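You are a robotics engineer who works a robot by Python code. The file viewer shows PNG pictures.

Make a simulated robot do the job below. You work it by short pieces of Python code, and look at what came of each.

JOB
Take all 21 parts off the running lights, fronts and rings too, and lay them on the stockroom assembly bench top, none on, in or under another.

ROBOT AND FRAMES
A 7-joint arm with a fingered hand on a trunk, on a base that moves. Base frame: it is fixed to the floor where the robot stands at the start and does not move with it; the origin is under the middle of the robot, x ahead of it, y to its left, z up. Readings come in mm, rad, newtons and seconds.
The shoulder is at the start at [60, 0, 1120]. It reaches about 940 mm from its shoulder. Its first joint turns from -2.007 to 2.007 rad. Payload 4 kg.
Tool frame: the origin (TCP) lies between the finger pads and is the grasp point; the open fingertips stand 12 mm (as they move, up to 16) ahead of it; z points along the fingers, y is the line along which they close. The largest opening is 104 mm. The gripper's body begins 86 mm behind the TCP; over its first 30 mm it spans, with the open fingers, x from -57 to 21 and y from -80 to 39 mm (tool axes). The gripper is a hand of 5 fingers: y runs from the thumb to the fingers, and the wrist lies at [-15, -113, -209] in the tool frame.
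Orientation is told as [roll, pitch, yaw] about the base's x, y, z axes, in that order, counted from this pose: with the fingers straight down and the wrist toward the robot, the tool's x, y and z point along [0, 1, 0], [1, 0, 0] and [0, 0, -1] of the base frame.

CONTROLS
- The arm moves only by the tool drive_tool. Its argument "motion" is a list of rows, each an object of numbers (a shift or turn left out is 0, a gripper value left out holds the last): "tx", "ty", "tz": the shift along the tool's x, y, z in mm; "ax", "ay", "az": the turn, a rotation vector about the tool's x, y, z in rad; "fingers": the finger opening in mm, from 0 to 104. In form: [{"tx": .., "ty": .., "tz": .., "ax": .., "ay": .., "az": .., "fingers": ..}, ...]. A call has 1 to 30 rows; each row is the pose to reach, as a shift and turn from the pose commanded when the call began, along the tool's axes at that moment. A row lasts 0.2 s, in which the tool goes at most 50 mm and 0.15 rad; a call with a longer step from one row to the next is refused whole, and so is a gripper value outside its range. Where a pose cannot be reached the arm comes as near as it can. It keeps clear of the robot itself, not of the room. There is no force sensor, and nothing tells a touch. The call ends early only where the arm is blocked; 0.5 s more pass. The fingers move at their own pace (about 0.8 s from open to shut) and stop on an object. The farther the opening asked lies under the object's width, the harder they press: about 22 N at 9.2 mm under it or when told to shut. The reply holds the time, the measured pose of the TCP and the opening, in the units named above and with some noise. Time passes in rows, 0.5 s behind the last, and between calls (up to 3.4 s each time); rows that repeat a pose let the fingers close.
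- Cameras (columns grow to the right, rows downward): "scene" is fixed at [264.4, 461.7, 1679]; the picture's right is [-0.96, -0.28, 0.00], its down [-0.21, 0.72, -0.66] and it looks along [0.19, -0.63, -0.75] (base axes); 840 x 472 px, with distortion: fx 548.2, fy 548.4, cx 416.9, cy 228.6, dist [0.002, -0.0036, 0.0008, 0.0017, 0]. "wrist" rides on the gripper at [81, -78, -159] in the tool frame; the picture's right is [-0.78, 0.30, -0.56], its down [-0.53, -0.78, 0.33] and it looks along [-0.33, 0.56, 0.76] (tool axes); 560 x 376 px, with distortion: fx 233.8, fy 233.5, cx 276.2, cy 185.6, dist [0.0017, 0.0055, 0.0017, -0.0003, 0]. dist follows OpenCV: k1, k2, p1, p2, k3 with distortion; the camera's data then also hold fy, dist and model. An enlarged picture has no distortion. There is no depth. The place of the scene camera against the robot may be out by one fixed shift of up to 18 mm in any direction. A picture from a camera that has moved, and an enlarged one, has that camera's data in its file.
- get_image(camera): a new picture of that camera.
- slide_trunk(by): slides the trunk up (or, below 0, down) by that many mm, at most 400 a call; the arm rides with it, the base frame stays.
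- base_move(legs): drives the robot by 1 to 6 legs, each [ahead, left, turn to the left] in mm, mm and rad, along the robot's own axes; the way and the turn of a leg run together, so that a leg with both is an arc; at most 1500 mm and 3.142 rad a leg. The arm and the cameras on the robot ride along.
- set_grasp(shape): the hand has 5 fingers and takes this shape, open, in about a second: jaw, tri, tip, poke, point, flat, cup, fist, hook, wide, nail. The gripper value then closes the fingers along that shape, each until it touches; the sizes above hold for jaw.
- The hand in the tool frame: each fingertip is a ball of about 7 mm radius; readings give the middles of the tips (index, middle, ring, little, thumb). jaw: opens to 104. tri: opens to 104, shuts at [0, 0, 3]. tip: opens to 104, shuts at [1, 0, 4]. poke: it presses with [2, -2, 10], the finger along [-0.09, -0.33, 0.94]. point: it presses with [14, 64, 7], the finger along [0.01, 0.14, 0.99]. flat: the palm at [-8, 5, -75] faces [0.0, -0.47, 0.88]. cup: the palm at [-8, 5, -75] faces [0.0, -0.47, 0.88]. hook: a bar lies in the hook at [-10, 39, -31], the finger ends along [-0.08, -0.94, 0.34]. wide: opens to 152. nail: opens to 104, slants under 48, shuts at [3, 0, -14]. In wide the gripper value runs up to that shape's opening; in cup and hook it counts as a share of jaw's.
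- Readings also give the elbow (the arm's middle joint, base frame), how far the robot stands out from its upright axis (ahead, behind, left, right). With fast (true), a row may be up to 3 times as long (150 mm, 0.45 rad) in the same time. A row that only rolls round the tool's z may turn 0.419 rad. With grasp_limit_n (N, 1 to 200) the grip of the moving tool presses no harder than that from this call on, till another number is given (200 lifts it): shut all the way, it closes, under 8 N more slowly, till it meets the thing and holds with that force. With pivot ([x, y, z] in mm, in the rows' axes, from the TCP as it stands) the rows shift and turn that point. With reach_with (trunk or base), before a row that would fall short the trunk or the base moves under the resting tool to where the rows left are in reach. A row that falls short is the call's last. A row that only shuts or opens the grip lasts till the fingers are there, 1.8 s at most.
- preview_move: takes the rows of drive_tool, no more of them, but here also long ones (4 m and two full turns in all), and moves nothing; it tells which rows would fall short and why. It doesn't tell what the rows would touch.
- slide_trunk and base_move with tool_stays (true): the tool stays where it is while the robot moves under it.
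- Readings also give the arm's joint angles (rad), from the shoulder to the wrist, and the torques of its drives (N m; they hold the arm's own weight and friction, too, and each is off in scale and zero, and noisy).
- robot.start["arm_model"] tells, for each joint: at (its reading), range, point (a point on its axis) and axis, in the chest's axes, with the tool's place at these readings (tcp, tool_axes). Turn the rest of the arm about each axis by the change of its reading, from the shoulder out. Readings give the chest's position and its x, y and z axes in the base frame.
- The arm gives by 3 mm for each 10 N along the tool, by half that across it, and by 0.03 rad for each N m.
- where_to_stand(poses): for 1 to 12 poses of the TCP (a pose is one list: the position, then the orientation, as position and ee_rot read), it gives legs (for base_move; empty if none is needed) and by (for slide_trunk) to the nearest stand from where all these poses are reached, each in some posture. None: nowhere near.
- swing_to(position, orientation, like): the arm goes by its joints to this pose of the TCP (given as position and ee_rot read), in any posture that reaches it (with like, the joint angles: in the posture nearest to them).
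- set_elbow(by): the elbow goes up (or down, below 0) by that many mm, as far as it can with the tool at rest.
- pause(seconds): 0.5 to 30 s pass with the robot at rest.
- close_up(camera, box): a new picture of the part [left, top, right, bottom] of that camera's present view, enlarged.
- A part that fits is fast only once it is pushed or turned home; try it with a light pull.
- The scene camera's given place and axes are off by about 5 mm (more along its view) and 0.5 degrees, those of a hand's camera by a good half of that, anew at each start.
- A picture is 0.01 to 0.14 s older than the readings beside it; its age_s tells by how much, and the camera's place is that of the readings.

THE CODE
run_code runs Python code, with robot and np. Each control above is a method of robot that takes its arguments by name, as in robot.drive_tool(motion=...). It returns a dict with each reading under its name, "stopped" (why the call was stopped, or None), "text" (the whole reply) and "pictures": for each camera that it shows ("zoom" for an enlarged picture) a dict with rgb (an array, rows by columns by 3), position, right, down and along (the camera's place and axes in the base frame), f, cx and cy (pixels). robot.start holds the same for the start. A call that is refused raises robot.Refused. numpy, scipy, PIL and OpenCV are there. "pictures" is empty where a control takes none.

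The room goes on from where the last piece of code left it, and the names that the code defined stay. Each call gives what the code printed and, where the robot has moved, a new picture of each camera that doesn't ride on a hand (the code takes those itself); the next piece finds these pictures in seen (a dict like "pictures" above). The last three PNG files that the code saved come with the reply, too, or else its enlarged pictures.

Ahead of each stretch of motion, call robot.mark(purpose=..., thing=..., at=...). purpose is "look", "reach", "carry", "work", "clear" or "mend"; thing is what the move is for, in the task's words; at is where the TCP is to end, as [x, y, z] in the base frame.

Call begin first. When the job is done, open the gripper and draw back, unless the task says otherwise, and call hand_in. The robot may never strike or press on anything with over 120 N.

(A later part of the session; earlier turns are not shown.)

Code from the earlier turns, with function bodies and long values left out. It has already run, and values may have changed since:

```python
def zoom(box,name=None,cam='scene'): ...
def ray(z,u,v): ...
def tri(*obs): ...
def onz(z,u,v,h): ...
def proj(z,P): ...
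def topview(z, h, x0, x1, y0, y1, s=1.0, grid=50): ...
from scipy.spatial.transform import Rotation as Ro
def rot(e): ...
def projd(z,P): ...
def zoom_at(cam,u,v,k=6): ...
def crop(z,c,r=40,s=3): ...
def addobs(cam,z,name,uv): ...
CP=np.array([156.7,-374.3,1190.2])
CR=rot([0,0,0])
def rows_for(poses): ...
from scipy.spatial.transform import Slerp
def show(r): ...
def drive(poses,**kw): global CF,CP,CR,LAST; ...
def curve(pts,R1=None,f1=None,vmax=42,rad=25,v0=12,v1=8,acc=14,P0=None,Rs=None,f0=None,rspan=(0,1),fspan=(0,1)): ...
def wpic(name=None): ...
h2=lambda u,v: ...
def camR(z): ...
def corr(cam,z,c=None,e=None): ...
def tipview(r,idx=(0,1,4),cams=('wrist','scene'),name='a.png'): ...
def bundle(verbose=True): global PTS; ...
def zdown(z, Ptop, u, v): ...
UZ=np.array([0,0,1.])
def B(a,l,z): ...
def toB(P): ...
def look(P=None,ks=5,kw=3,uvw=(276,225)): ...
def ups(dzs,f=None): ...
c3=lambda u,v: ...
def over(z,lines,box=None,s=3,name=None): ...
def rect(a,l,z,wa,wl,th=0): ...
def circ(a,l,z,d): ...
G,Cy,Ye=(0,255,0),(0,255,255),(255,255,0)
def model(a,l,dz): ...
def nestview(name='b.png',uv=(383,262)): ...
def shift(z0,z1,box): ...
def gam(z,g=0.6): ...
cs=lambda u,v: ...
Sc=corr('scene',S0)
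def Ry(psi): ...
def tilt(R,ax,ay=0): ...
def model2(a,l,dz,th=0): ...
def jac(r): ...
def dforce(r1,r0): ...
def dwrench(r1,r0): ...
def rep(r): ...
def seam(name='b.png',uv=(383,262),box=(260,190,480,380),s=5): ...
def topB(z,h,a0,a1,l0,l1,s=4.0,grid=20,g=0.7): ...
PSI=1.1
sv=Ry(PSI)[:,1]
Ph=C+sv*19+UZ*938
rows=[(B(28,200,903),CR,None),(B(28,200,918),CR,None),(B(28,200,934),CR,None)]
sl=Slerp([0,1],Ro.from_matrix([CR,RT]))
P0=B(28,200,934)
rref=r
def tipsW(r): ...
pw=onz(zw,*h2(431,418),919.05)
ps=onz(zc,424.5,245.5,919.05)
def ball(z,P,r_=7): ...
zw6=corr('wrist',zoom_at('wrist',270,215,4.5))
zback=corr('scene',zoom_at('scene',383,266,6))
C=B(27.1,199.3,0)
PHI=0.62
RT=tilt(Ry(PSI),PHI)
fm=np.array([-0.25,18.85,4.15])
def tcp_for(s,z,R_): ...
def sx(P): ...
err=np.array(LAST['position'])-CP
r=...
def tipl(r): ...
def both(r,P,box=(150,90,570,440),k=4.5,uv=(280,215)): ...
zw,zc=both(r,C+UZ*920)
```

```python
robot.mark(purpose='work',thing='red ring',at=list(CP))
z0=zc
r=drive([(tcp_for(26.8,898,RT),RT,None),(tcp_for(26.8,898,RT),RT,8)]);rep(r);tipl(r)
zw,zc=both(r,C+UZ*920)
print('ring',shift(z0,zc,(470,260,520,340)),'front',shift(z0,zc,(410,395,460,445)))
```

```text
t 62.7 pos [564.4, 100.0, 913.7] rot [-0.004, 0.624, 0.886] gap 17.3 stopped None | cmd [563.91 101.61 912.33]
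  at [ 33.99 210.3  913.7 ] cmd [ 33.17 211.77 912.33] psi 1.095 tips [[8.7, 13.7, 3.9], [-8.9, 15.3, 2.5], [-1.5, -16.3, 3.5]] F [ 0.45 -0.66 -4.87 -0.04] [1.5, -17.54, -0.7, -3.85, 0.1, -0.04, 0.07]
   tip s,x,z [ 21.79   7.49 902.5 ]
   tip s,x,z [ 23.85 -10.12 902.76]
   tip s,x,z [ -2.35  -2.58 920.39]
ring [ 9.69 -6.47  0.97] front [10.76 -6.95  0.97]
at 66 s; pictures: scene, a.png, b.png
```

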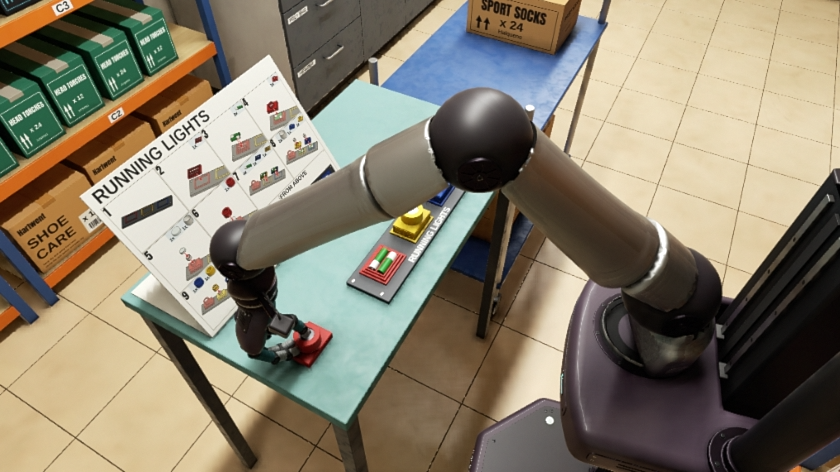

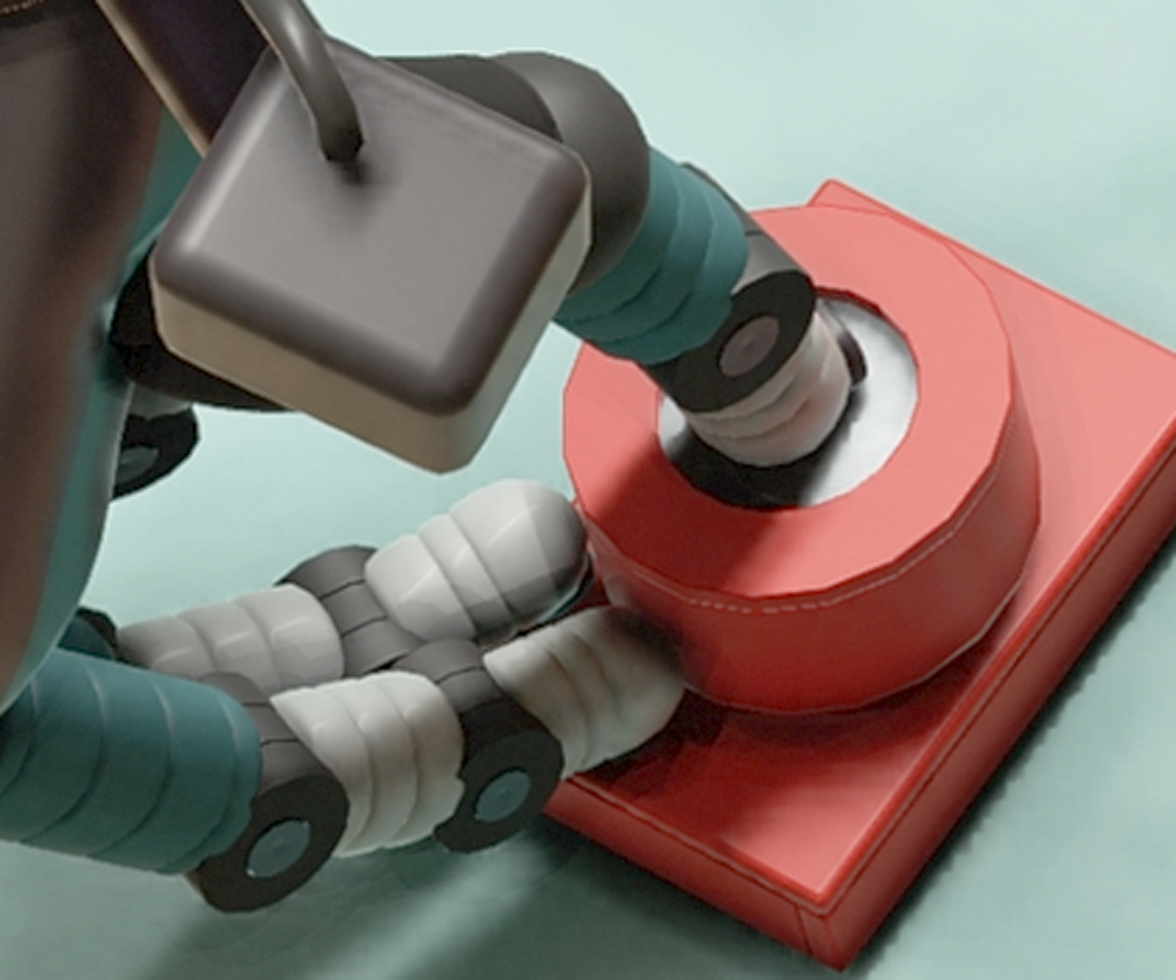

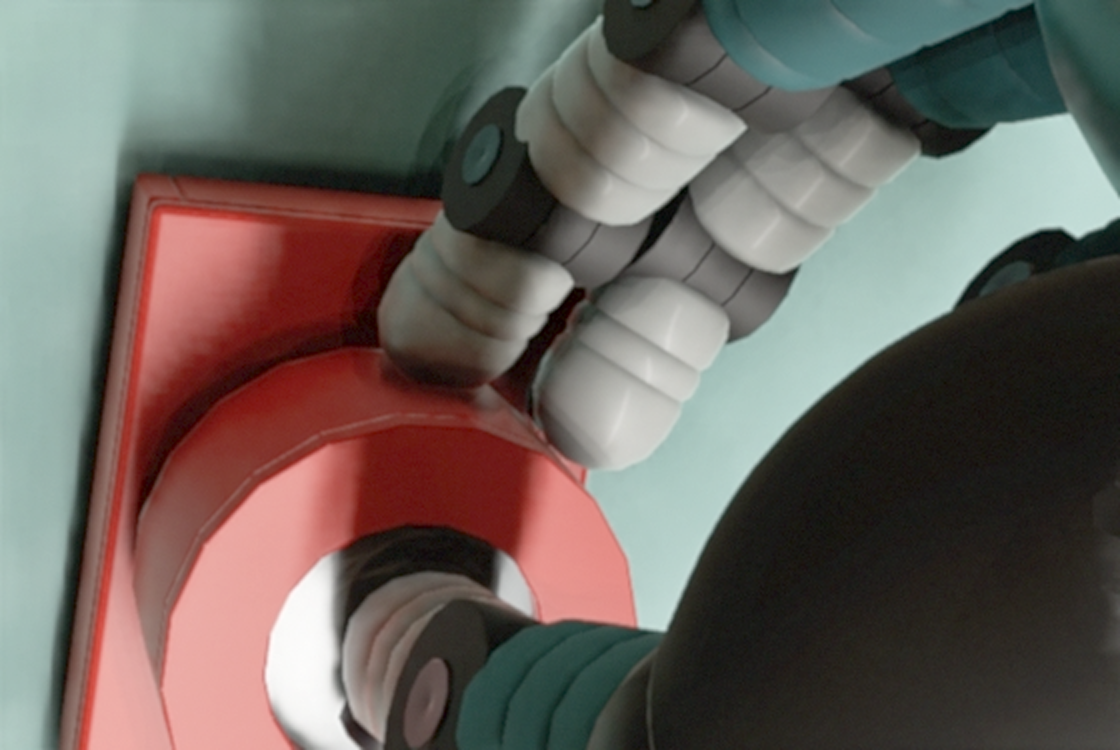

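```python
C=onz(zc,*( (np.array([788,398])+.5)/2.8-.5+[150,90]),919.05);C[2]=0;print(toB(C))
z0=zc
th=np.array([0,-16.3,3.5]);PT0=CP+CR@th
def about(dphi,dz,ds=0):
    R_=tilt(Ry(PSI),PHI+dphi);return (PT0+UZ*dz+sv*ds-R_@th,R_,0)
r=drive([about(-0.02,-2),about(-0.05,-4),about(-0.09,-5),about(-0.13,-6)]);rep(r);tipl(r)
zw,zc=both(r,B(27.1,199.3,920))
print('ring',shift(z0,zc,(470,260,520,340)),'front',shift(z0,zc,(410,395,460,445)))
```

```text
[ 26.01 196.29   0.  ]
t 69.0 pos [565.3, 103.3, 916.2] rot [-0.008, 0.502, 0.885] gap 18.1 stopped None | cmd [564.36 102.18 908.37]
  at [ 34.18 213.71 916.2 ] cmd [ 33.5  212.42 908.37] psi 1.094 tips [[8.2, 12.0, 3.4], [-9.1, 12.7, 1.8], [-0.9, -19.0, 3.3]] F [  1.89   1.1  -18.45   0.02] [1.93, -11.03, -0.3, -0.94, 0.21, -0.55, -0.02]
   tip s,x,z [ 28.13   8.73 907.39]
   tip s,x,z [ 29.47  -8.56 908.57]
   tip s,x,z [  0.99  -0.19 922.46]
ring [-0.08 -0.09  1.  ] front [-0.06 -0.17  0.96]
at 72 s; pictures: scene, a.png, b.png
```

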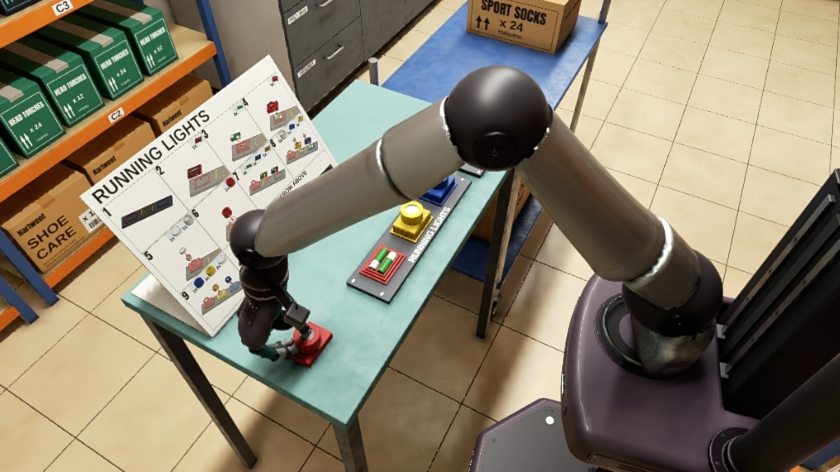

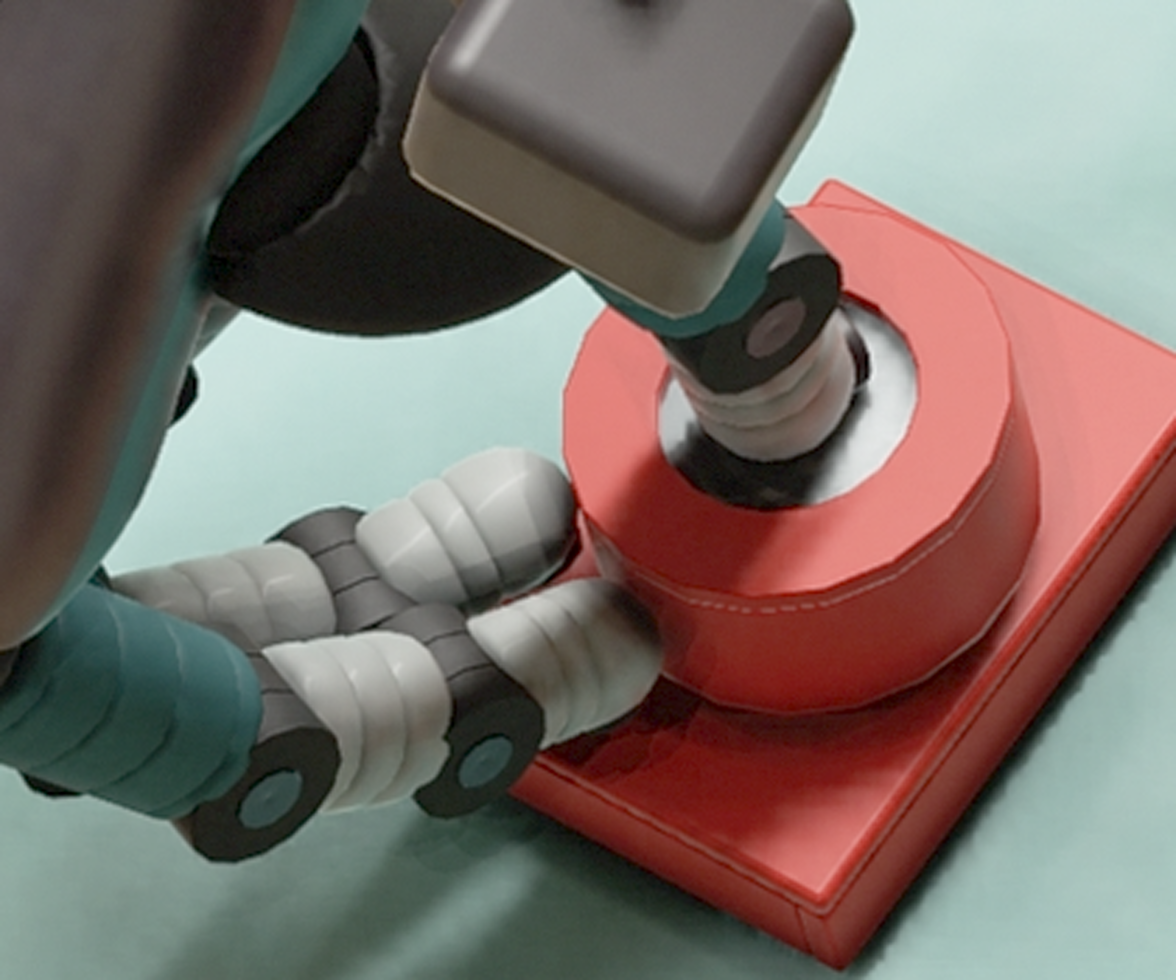

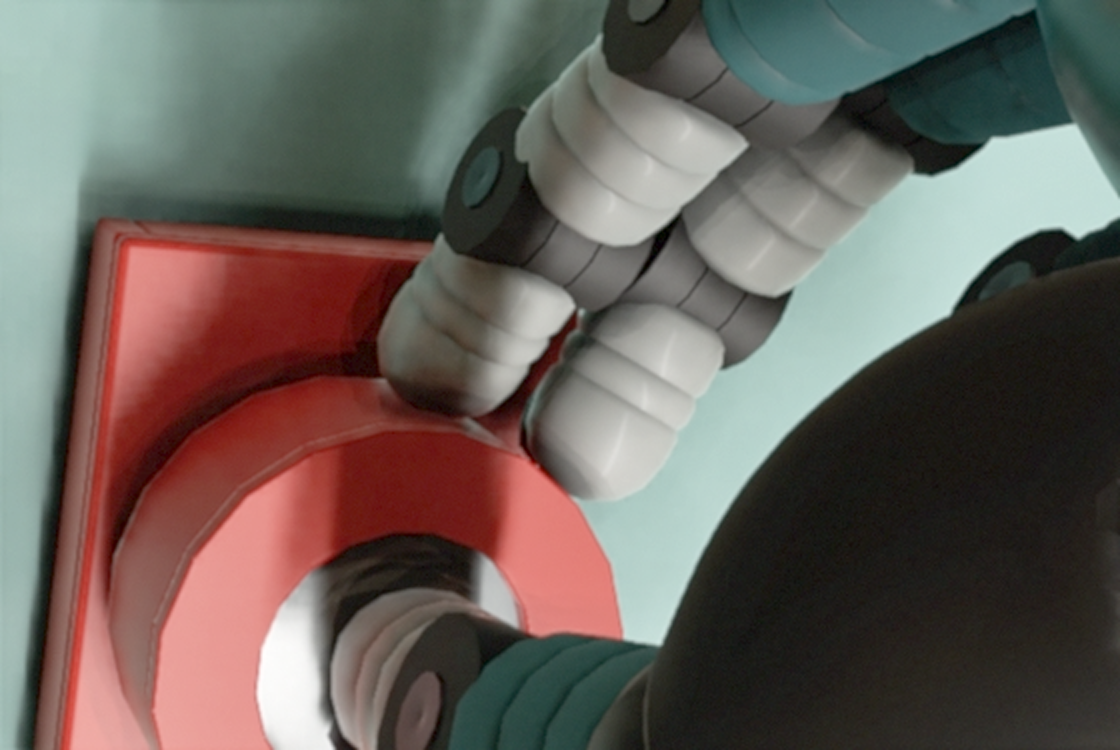

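```python
robot.mark(purpose='reach',thing='red ring',at=list(C+UZ*905))
P0=CP.copy();Ra=CR
rows=[(P0+UZ*7,Ra,None),(P0+UZ*12+sv*2,Ra,30),(P0+UZ*24+sv*2,Ra,None)]
sl=Slerp([0,1],Ro.from_matrix([Ra,Ry(0)]));P1=rows[-1][0];P2=C+UZ*945
for t in np.linspace(0,1,10)[1:]:
    rows.append((P1+(P2-P1)*t+UZ*8*np.sin(np.pi*t),sl(t).as_matrix(),60 if t>0.3 else None))
r=drive(rows)
r=robot.set_grasp(shape='tip');CF=104;print(r['fingertips'],r['finger_gap'])
zw=corr('wrist',zoom_at('wrist',262,232,3.5));zc=corr('scene',zoom_at('scene',*projd(Sc,C+UZ*915),6))
def mfront(a,l,zb,th=0): return [(rect(a,l,zb+12.3,47.5,65,th),G),(circ(a,l,zb+37.55,42.4),G),(circ(a,l,zb+37.55,24.8),G),(circ(a,l,zb+14.8,42.4),Ye)]
a_,l_,_=toB(C)
over(gam(zw),mfront(a_,l_,881.5),None,2,'a.png');over(gam(zc),mfront(a_,l_,881.5),(220,60,640,440),2.6,'b.png');
```

```text
t 75.2 pos [554.9, 86.8, 946.3] rot [0.002, 0.001, -0.207] gap 57.9 stopped None | cmd [553.7   87.95 945.  ]
[[-0.5, 58.5, 1.8], [-9.6, -3.5, -44.3], [-25.3, -6.8, -55.5], [-37.1, -8.2, -62.4], [-0.1, -58.9, 2.2]] 92.7
at 78 s; pictures: scene, a.png, b.png
```

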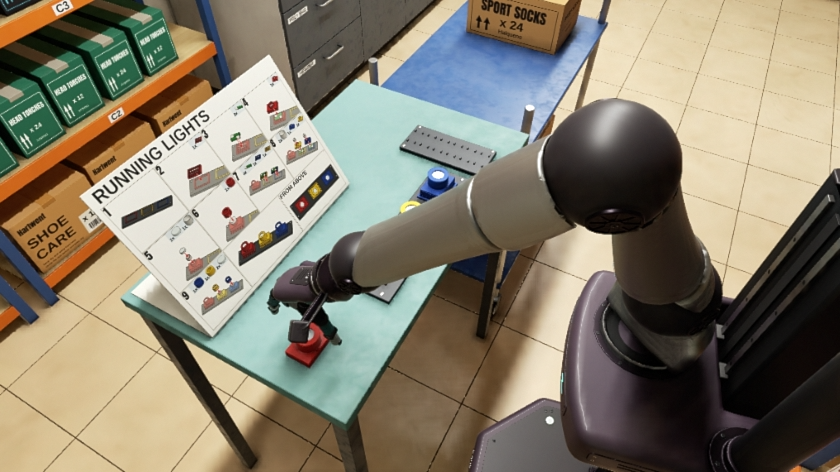

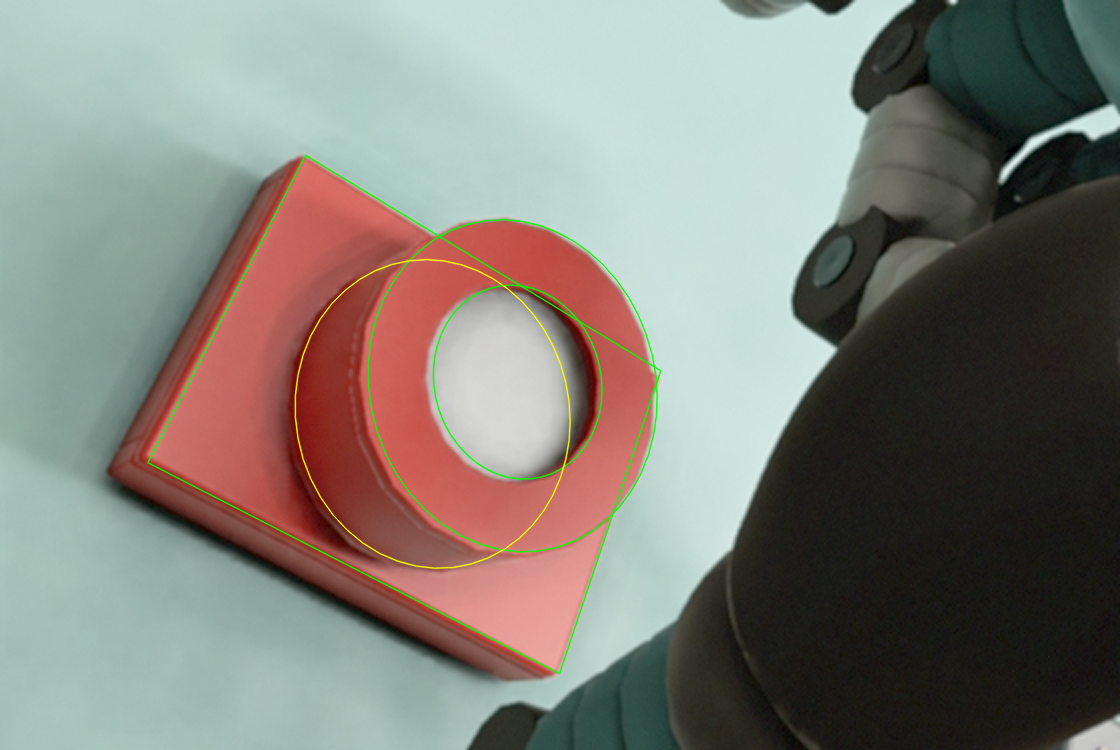

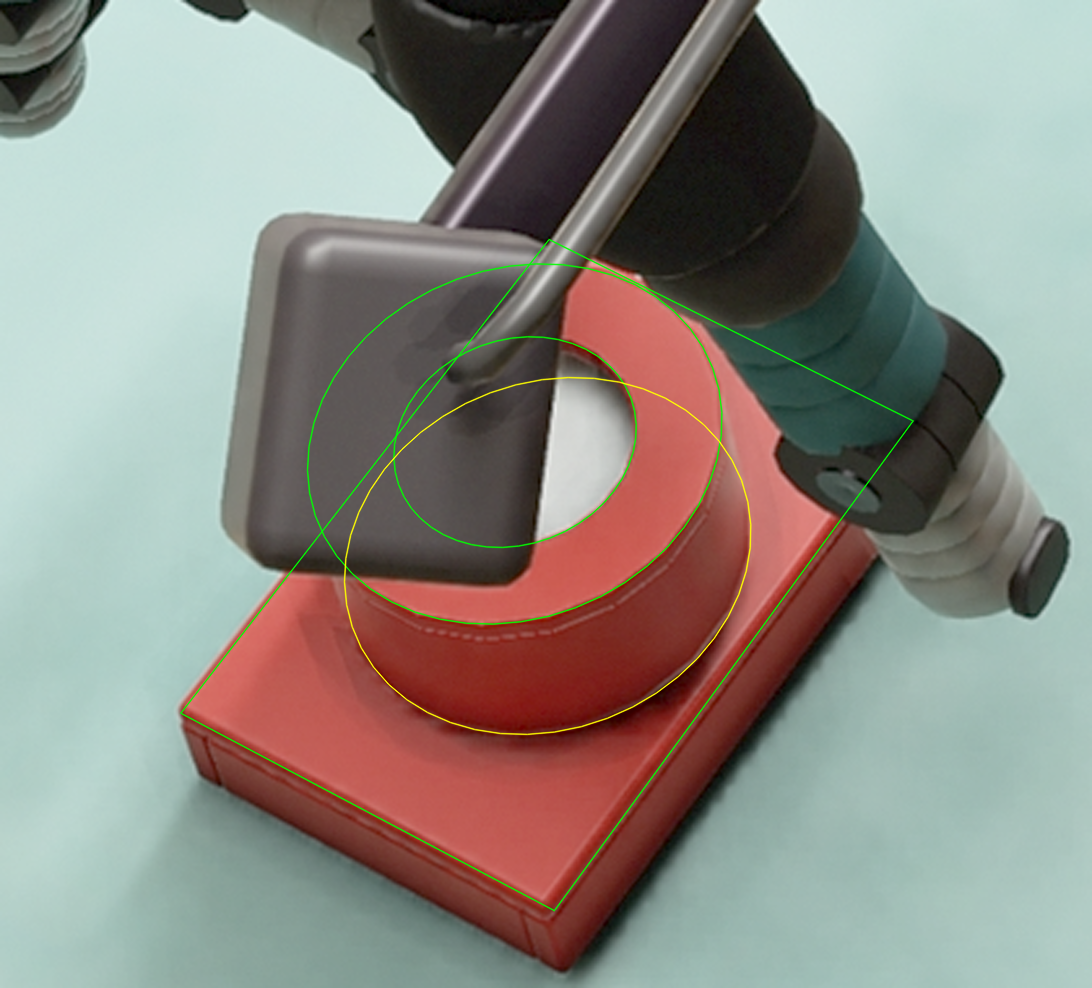

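```python
def tipsW(r,idx=(0,4)): return [np.array(r['position'])+rot(r['ee_rot'])@np.array(r['fingertips'][i]) for i in idx]
def tipl(r): print('   tips (a,l,z) rel',[toB(t)-[a_,l_,0] for t in tipsW(r)])
def rep(r): print('  at',toB(r['position']),'cmd',toB(CP),'F',dwrench(r,rref))
R_=Ry(0)
r=drive([(C+UZ*zz,R_,52) for zz in (940,931,920,911,906,904)]);rref=r;tipl(r)
robot.mark(purpose='work',thing='red ring',at=list(C+UZ*902))
r=drive([(C+UZ*904,R_,0)]);rep(r);tipl(r);print(r['fingertips'])
r=drive([(C+UZ*zz,R_,None) for zz in (900,896,892,889)]);rep(r);tipl(r)
z=zoom_at('wrist',276,222,3.5);over(gam(z),[],None,2,'a.png');zw0=z
```

```text
t 81.6 pos [553.0, 87.7, 904.8] rot [0.0, 0.001, -0.205] gap 50.9 stopped None | cmd [553.7   87.95 904.  ]
   tips (a,l,z) rel [array([ 32.27,  -0.27, 900.87]), array([-34.63,  -0.41, 901.73])]
t 83.0 pos [552.9, 87.6, 904.5] rot [0.0, 0.001, -0.205] gap 34.1 stopped None | cmd [553.7   87.95 904.  ]
  at [ 25.3  195.78 904.5 ] cmd [ 26.01 196.29 904.  ] F [-0.95 -0.11  1.93  0.01]
   tips (a,l,z) rel [array([ 24.19,  -1.62, 900.58]), array([-25.21,  -0.7 , 902.02])]
[[-1.2, 24.9, 3.9], [-8.9, -3.9, -52.3], [-25.4, -7.5, -61.2], [-36.1, -7.0, -66.9], [-0.1, -24.5, 2.5]]
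t 84.2 pos [555.5, 88.1, 902.5] rot [0.006, -0.013, -0.209] gap 35.7 stopped None | cmd [553.7   87.95 889.  ]
  at [ 27.74 196.81 902.5 ] cmd [ 26.01 196.29 889.  ] F [  3.17   2.08 -27.81   0.05]
   tips (a,l,z) rel [array([ 24.47,  -0.37, 899.59]), array([-26.03,   0.84, 899.94])]
at 84 s; pictures: scene, a.png
```

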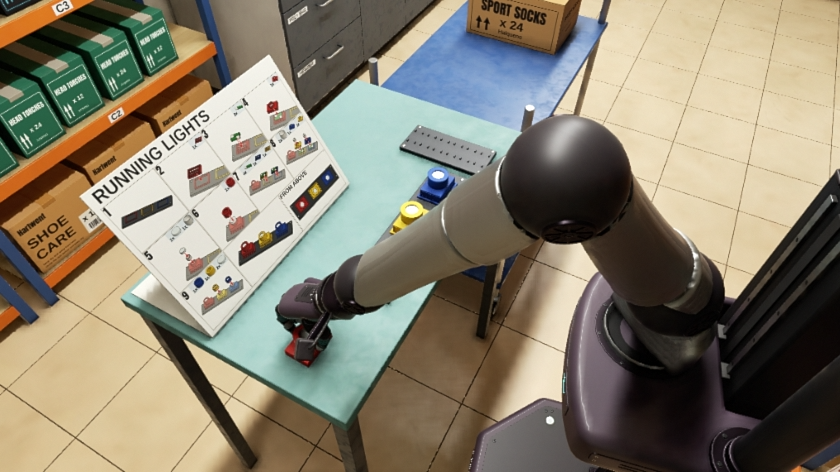

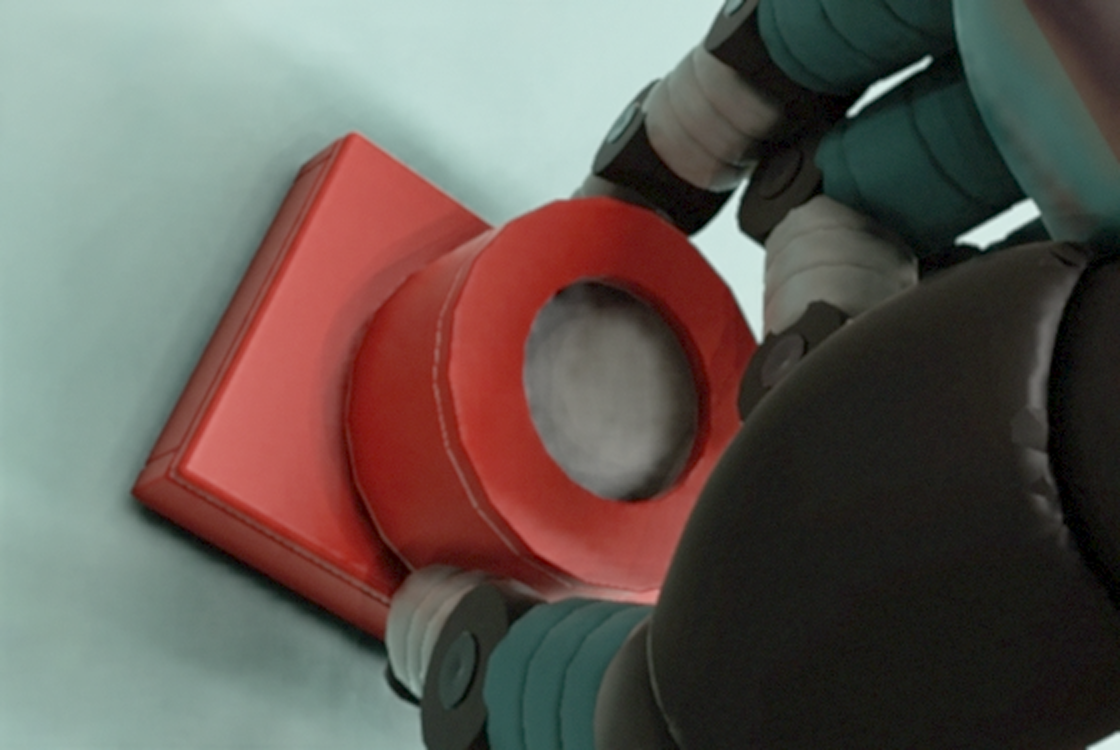

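```python
r=drive([(C+UZ*zz,R_,None) for zz in (885,881,878)]);rep(r);tipl(r)
z=zoom_at('wrist',276,222,3.5);over(gam(z),[],None,2,'a.png');zw0=z
```

```text
t 85.0 pos [557.0, 88.4, 901.3] rot [0.01, -0.026, -0.211] gap 37.2 stopped None | cmd [553.7   87.95 878.  ]
  at [ 29.15 197.42 901.3 ] cmd [ 26.01 196.29 878.  ] F [  5.49   2.7  -46.28   0.07]
   tips (a,l,z) rel [array([ 24.29,   0.89, 899.55]), array([-24.59,   1.51, 898.38])]
at 85 s; pictures: scene, a.png
```

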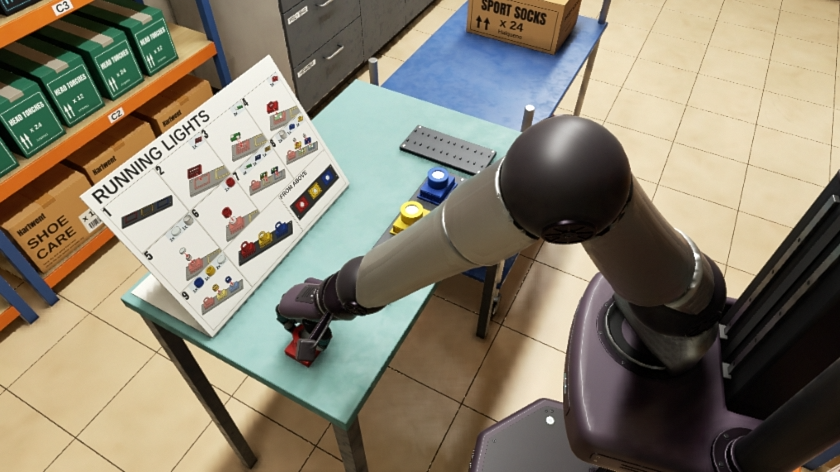

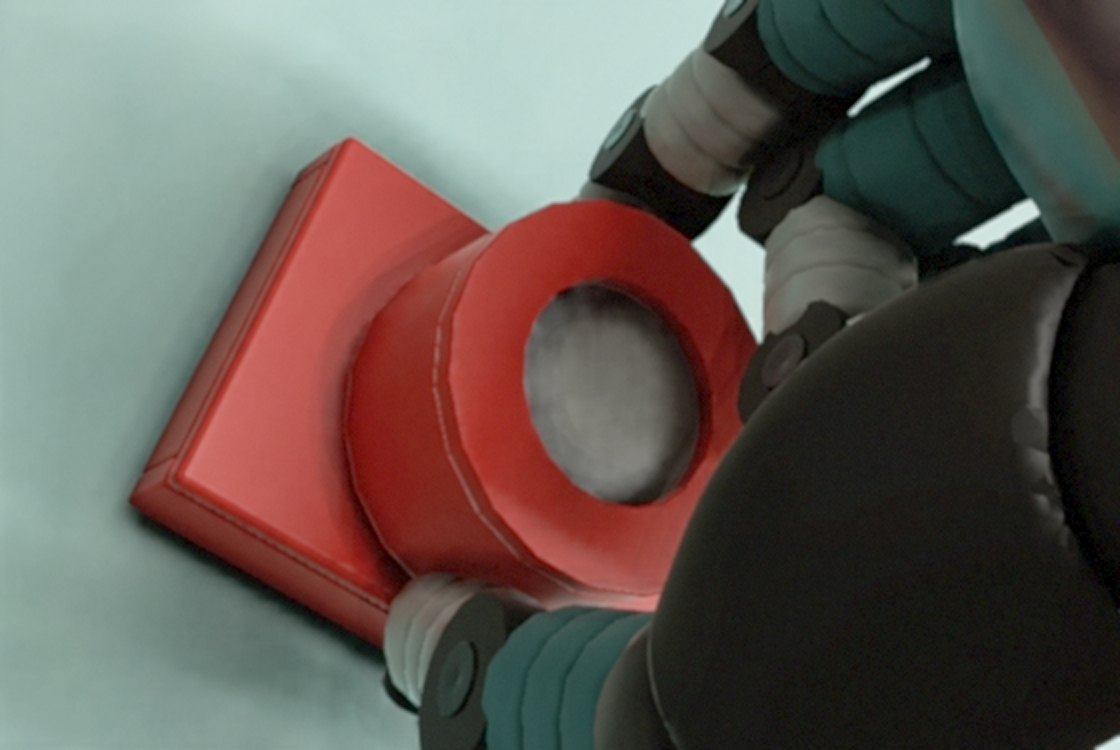

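```python
r=drive([(C+UZ*zz,R_,None) for zz in (886,894,901,905,908)]);rep(r);tipl(r)
z=zoom_at('wrist',276,222,3.5);over(gam(z),[],None,2,'a.png')
zc=corr('scene',zoom_at('scene',*projd(Sc,C+UZ*915),6));over(gam(zc),mfront(a_,l_,881.5),(220,60,640,440),2.6,'b.png');
```

```text
t 86.3 pos [554.3, 88.4, 907.5] rot [0.0, 0.001, -0.205] gap 34.6 stopped None | cmd [553.7   87.95 908.  ]
  at [ 26.51 196.86 907.5 ] cmd [ 26.01 196.29 908.  ] F [-2.27 -0.26  3.82  0.  ]
   tips (a,l,z) rel [array([ 23.3 ,  -0.35, 903.88]), array([-24.71,   1.27, 905.33])]
at 86 s; pictures: scene, a.png, b.png
```

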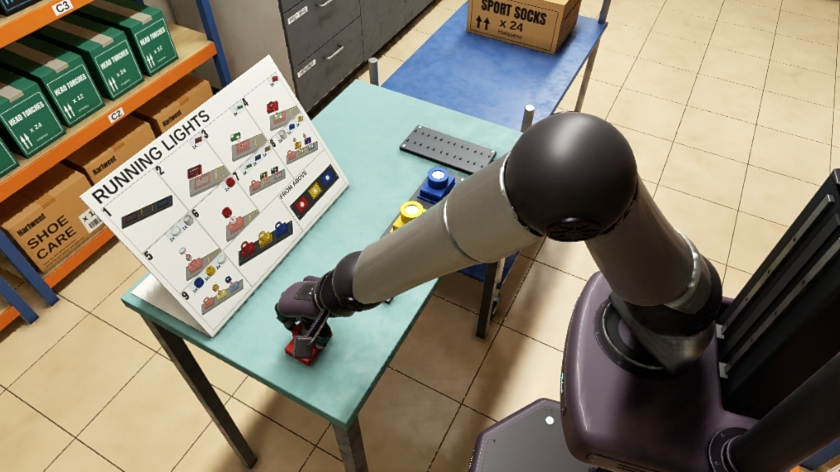

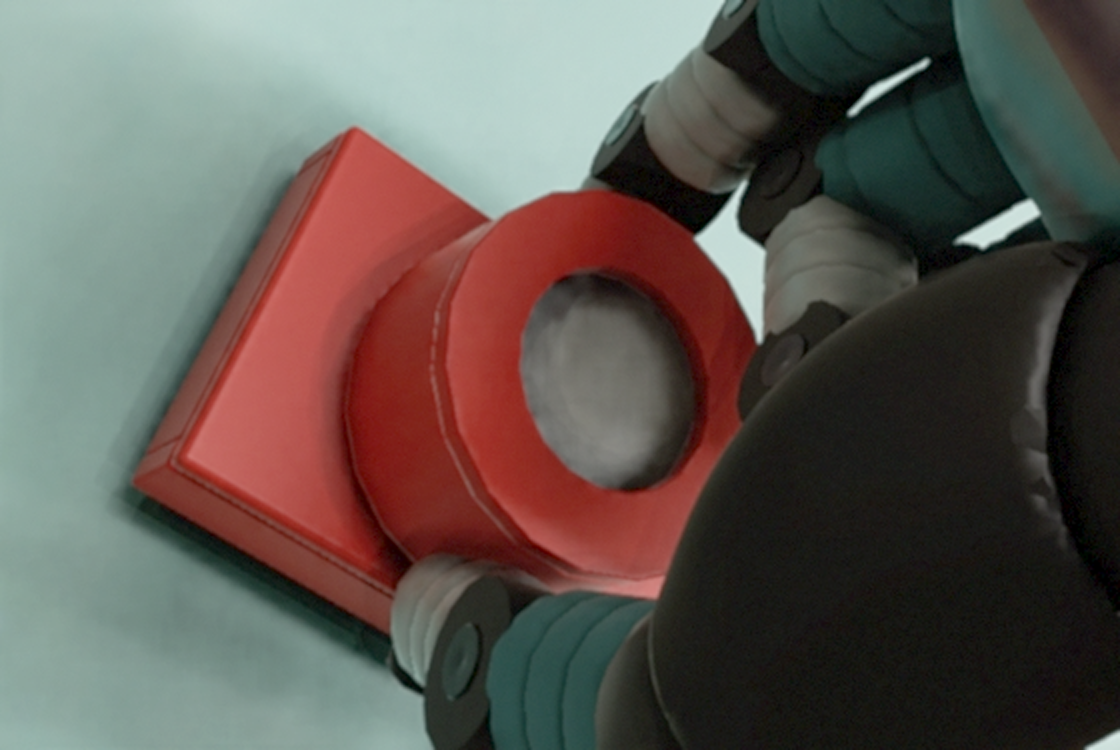

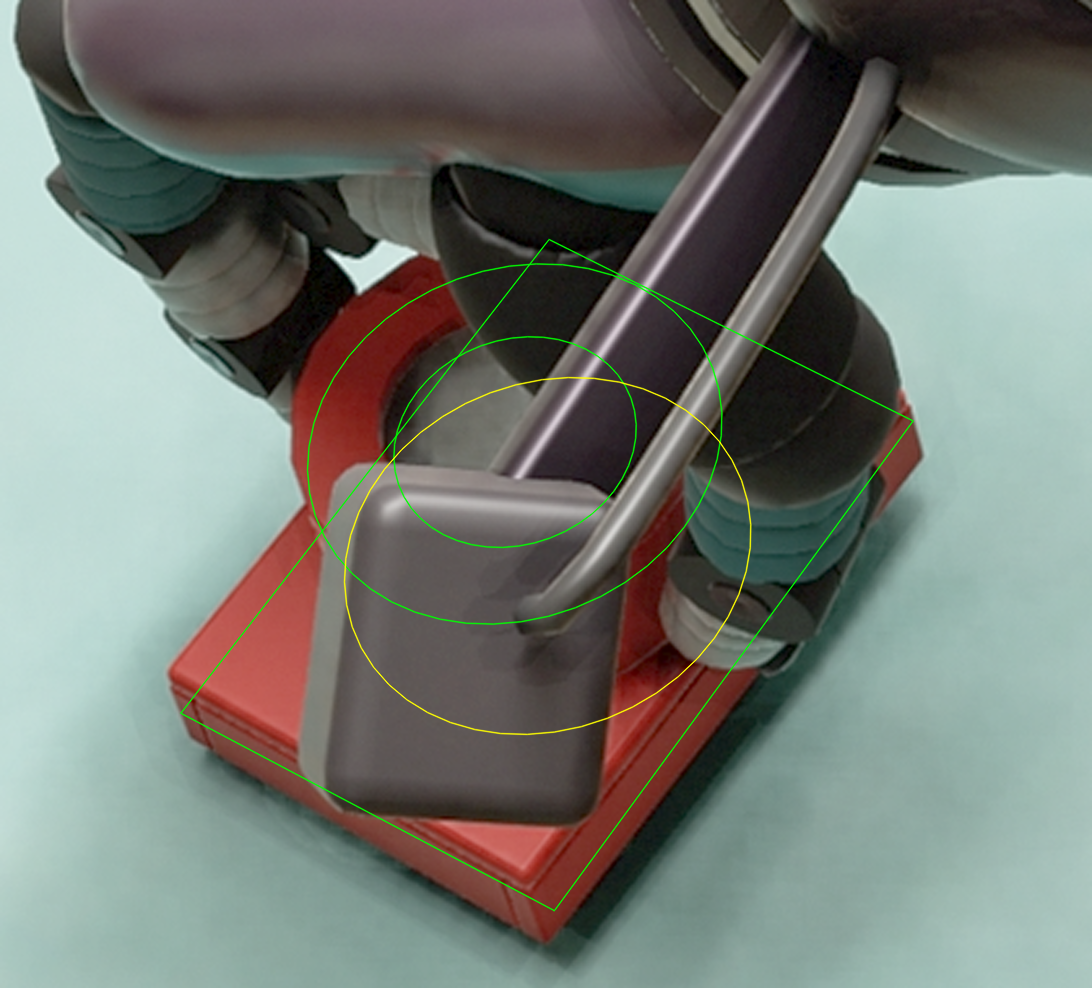

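```python
robot.mark(purpose='clear',thing='red front',at=list(C+UZ*950))
r=drive([(C+UZ*905,R_,None),(C+UZ*902.5,R_,None),(C+UZ*902.5,R_,58)])
Y=B(0.7,-110,0)
robot.mark(purpose='reach',thing='yellow ring',at=list(Y+UZ*930))
r=drive(curve([C+UZ*965,Y+UZ*975,Y+UZ*930],R_,rad=35,v0=10,v1=6));rref=r;rep(r)
UVY=projd(Sc,Y+UZ*915);print(UVY)
def lightview(P,name='b.png',box=(230,50,620,410),s=3):
    z=corr('scene',zoom_at('scene',*projd(Sc,P),6));over(gam(z),[],box,s,name);return z
zy0=lightview(Y+UZ*915)
z=corr('wrist',zoom_at('wrist',266,226,3.2));over(gam(z),model2(0.7,-110,0),None,2,'a.png');
```

```text
t 88.3 pos [554.1, 88.0, 901.6] rot [0.0, 0.001, -0.205] gap 57.1 stopped None | cmd [553.7   87.95 902.5 ]
t 92.2 pos [464.2, -206.1, 930.3] rot [0.002, 0.003, -0.205] gap 57.2 stopped None | cmd [ 465.5  -206.46  930.  ]
  at [  -0.65 -109.92  930.3 ] cmd [   0.7 -110.   930. ] F [0. 0. 0. 0.]
[411.57 217.72]
at 92 s; pictures: scene, b.png, a.png
```

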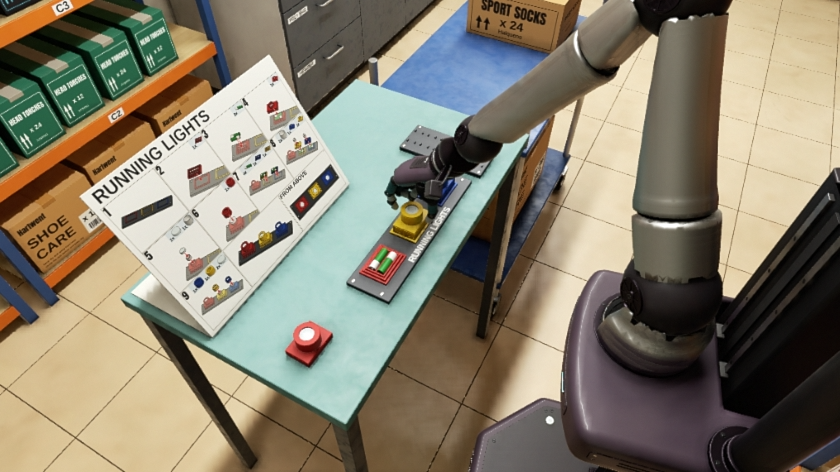

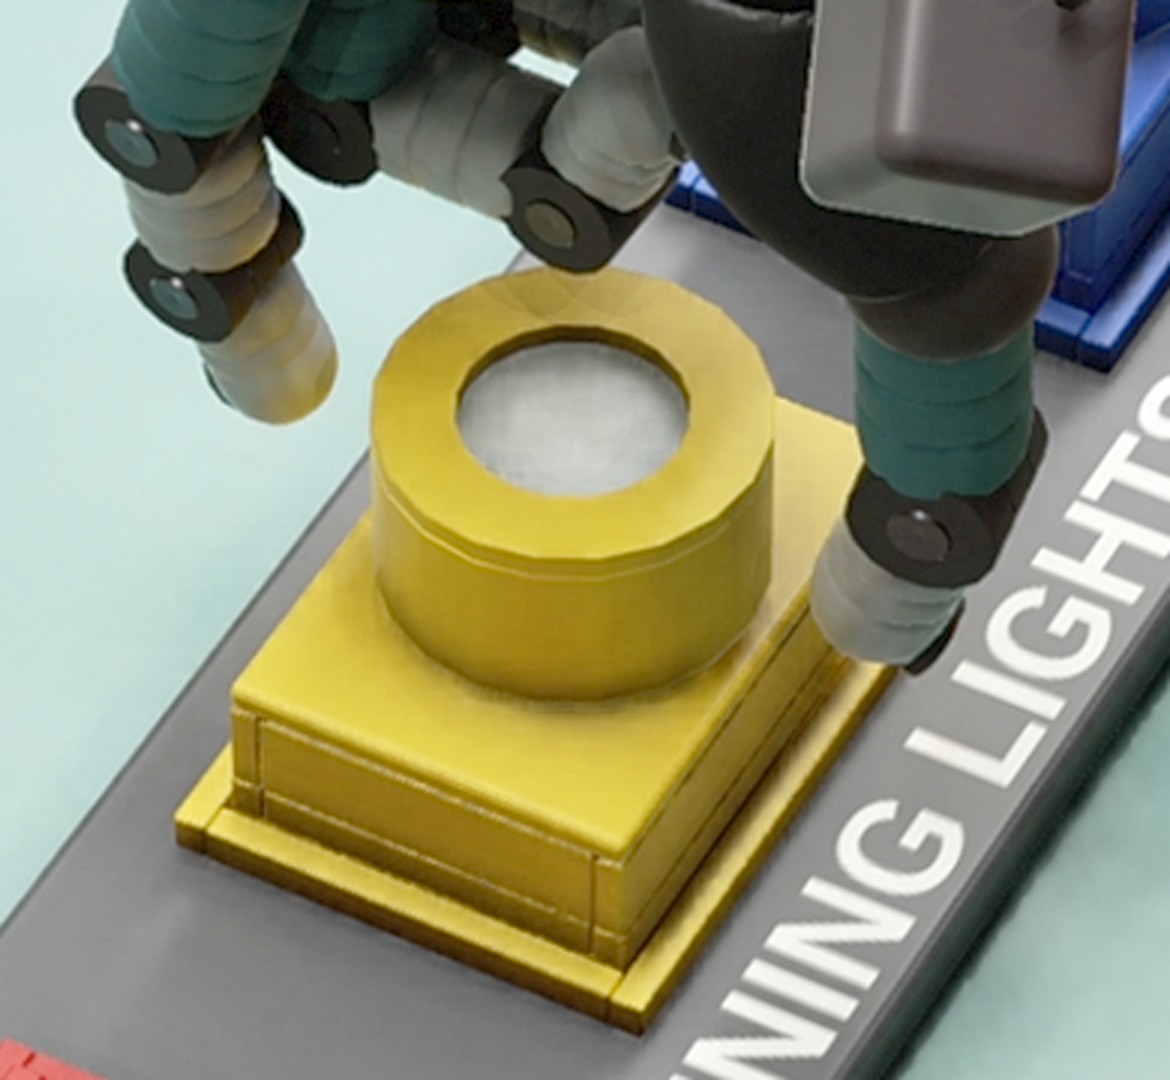

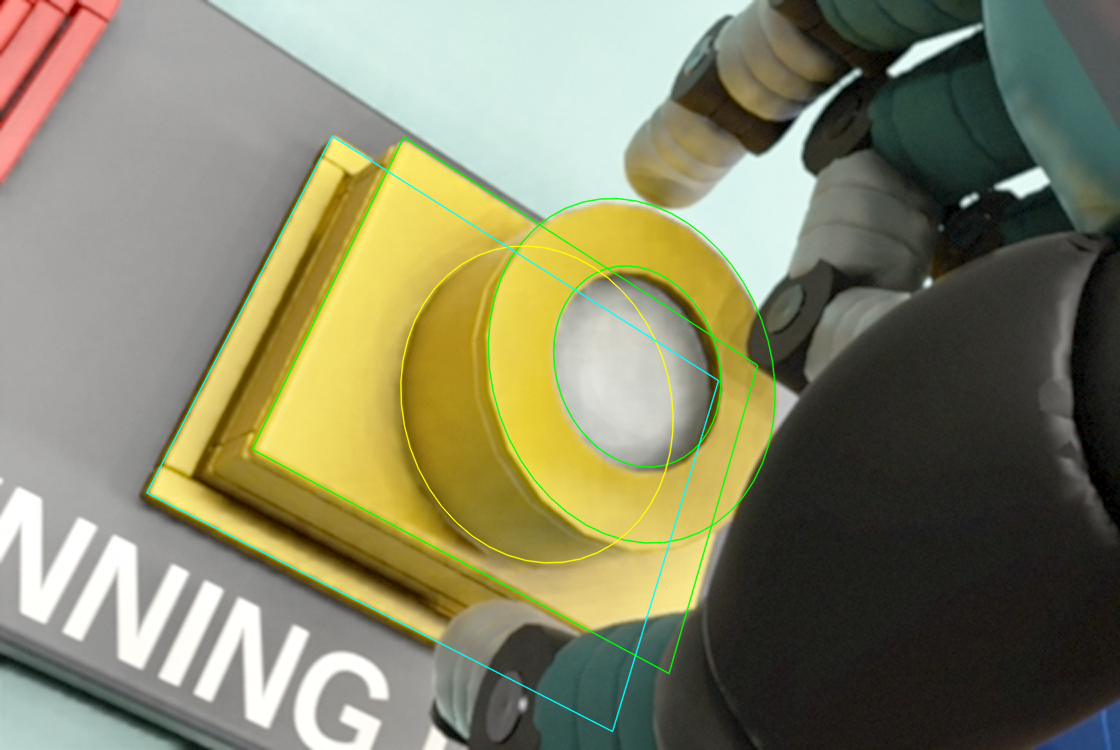

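```python
robot.mark(purpose='work',thing='yellow ring',at=list(Y+UZ*930))
r=drive([(Y+UZ*930,R_,0)]);rref=r
zy0=lightview(Y+UZ*915,'a.png')
r=drive([(Y+UZ*930,Ry(p),None) for p in (-0.05,-0.1,-0.16)]);rep(r);print(r['joint torques'],rref['joint torques'],r['fingertips'])
zy1=lightview(Y+UZ*915)
```

```text
t 93.6 pos [464.1, -206.1, 930.2] rot [0.0, 0.003, -0.205] gap 39.1 stopped None | cmd [ 465.5  -206.46  930.  ]
t 95.0 pos [464.1, -206.1, 930.7] rot [-0.003, 0.004, -0.366] gap 35.9 stopped None | cmd [ 465.5  -206.46  930.  ]
  at [  -0.75 -109.94  930.7 ] cmd [   0.7 -110.   930. ] F [-1.08 -0.9   3.1  -0.19]
[0.8, -13.92, 1.28, -4.79, 0.31, -0.71, 0.27] [1.42, -12.51, 2.7, -3.85, 0.18, -0.43, 0.13] [[1.9, 24.4, 4.4], [-9.4, -3.4, -59.0], [-25.5, -4.3, -66.3], [-37.2, -4.8, -69.4], [-1.6, -25.0, 2.1]]
at 95 s; pictures: scene, a.png, b.png
```

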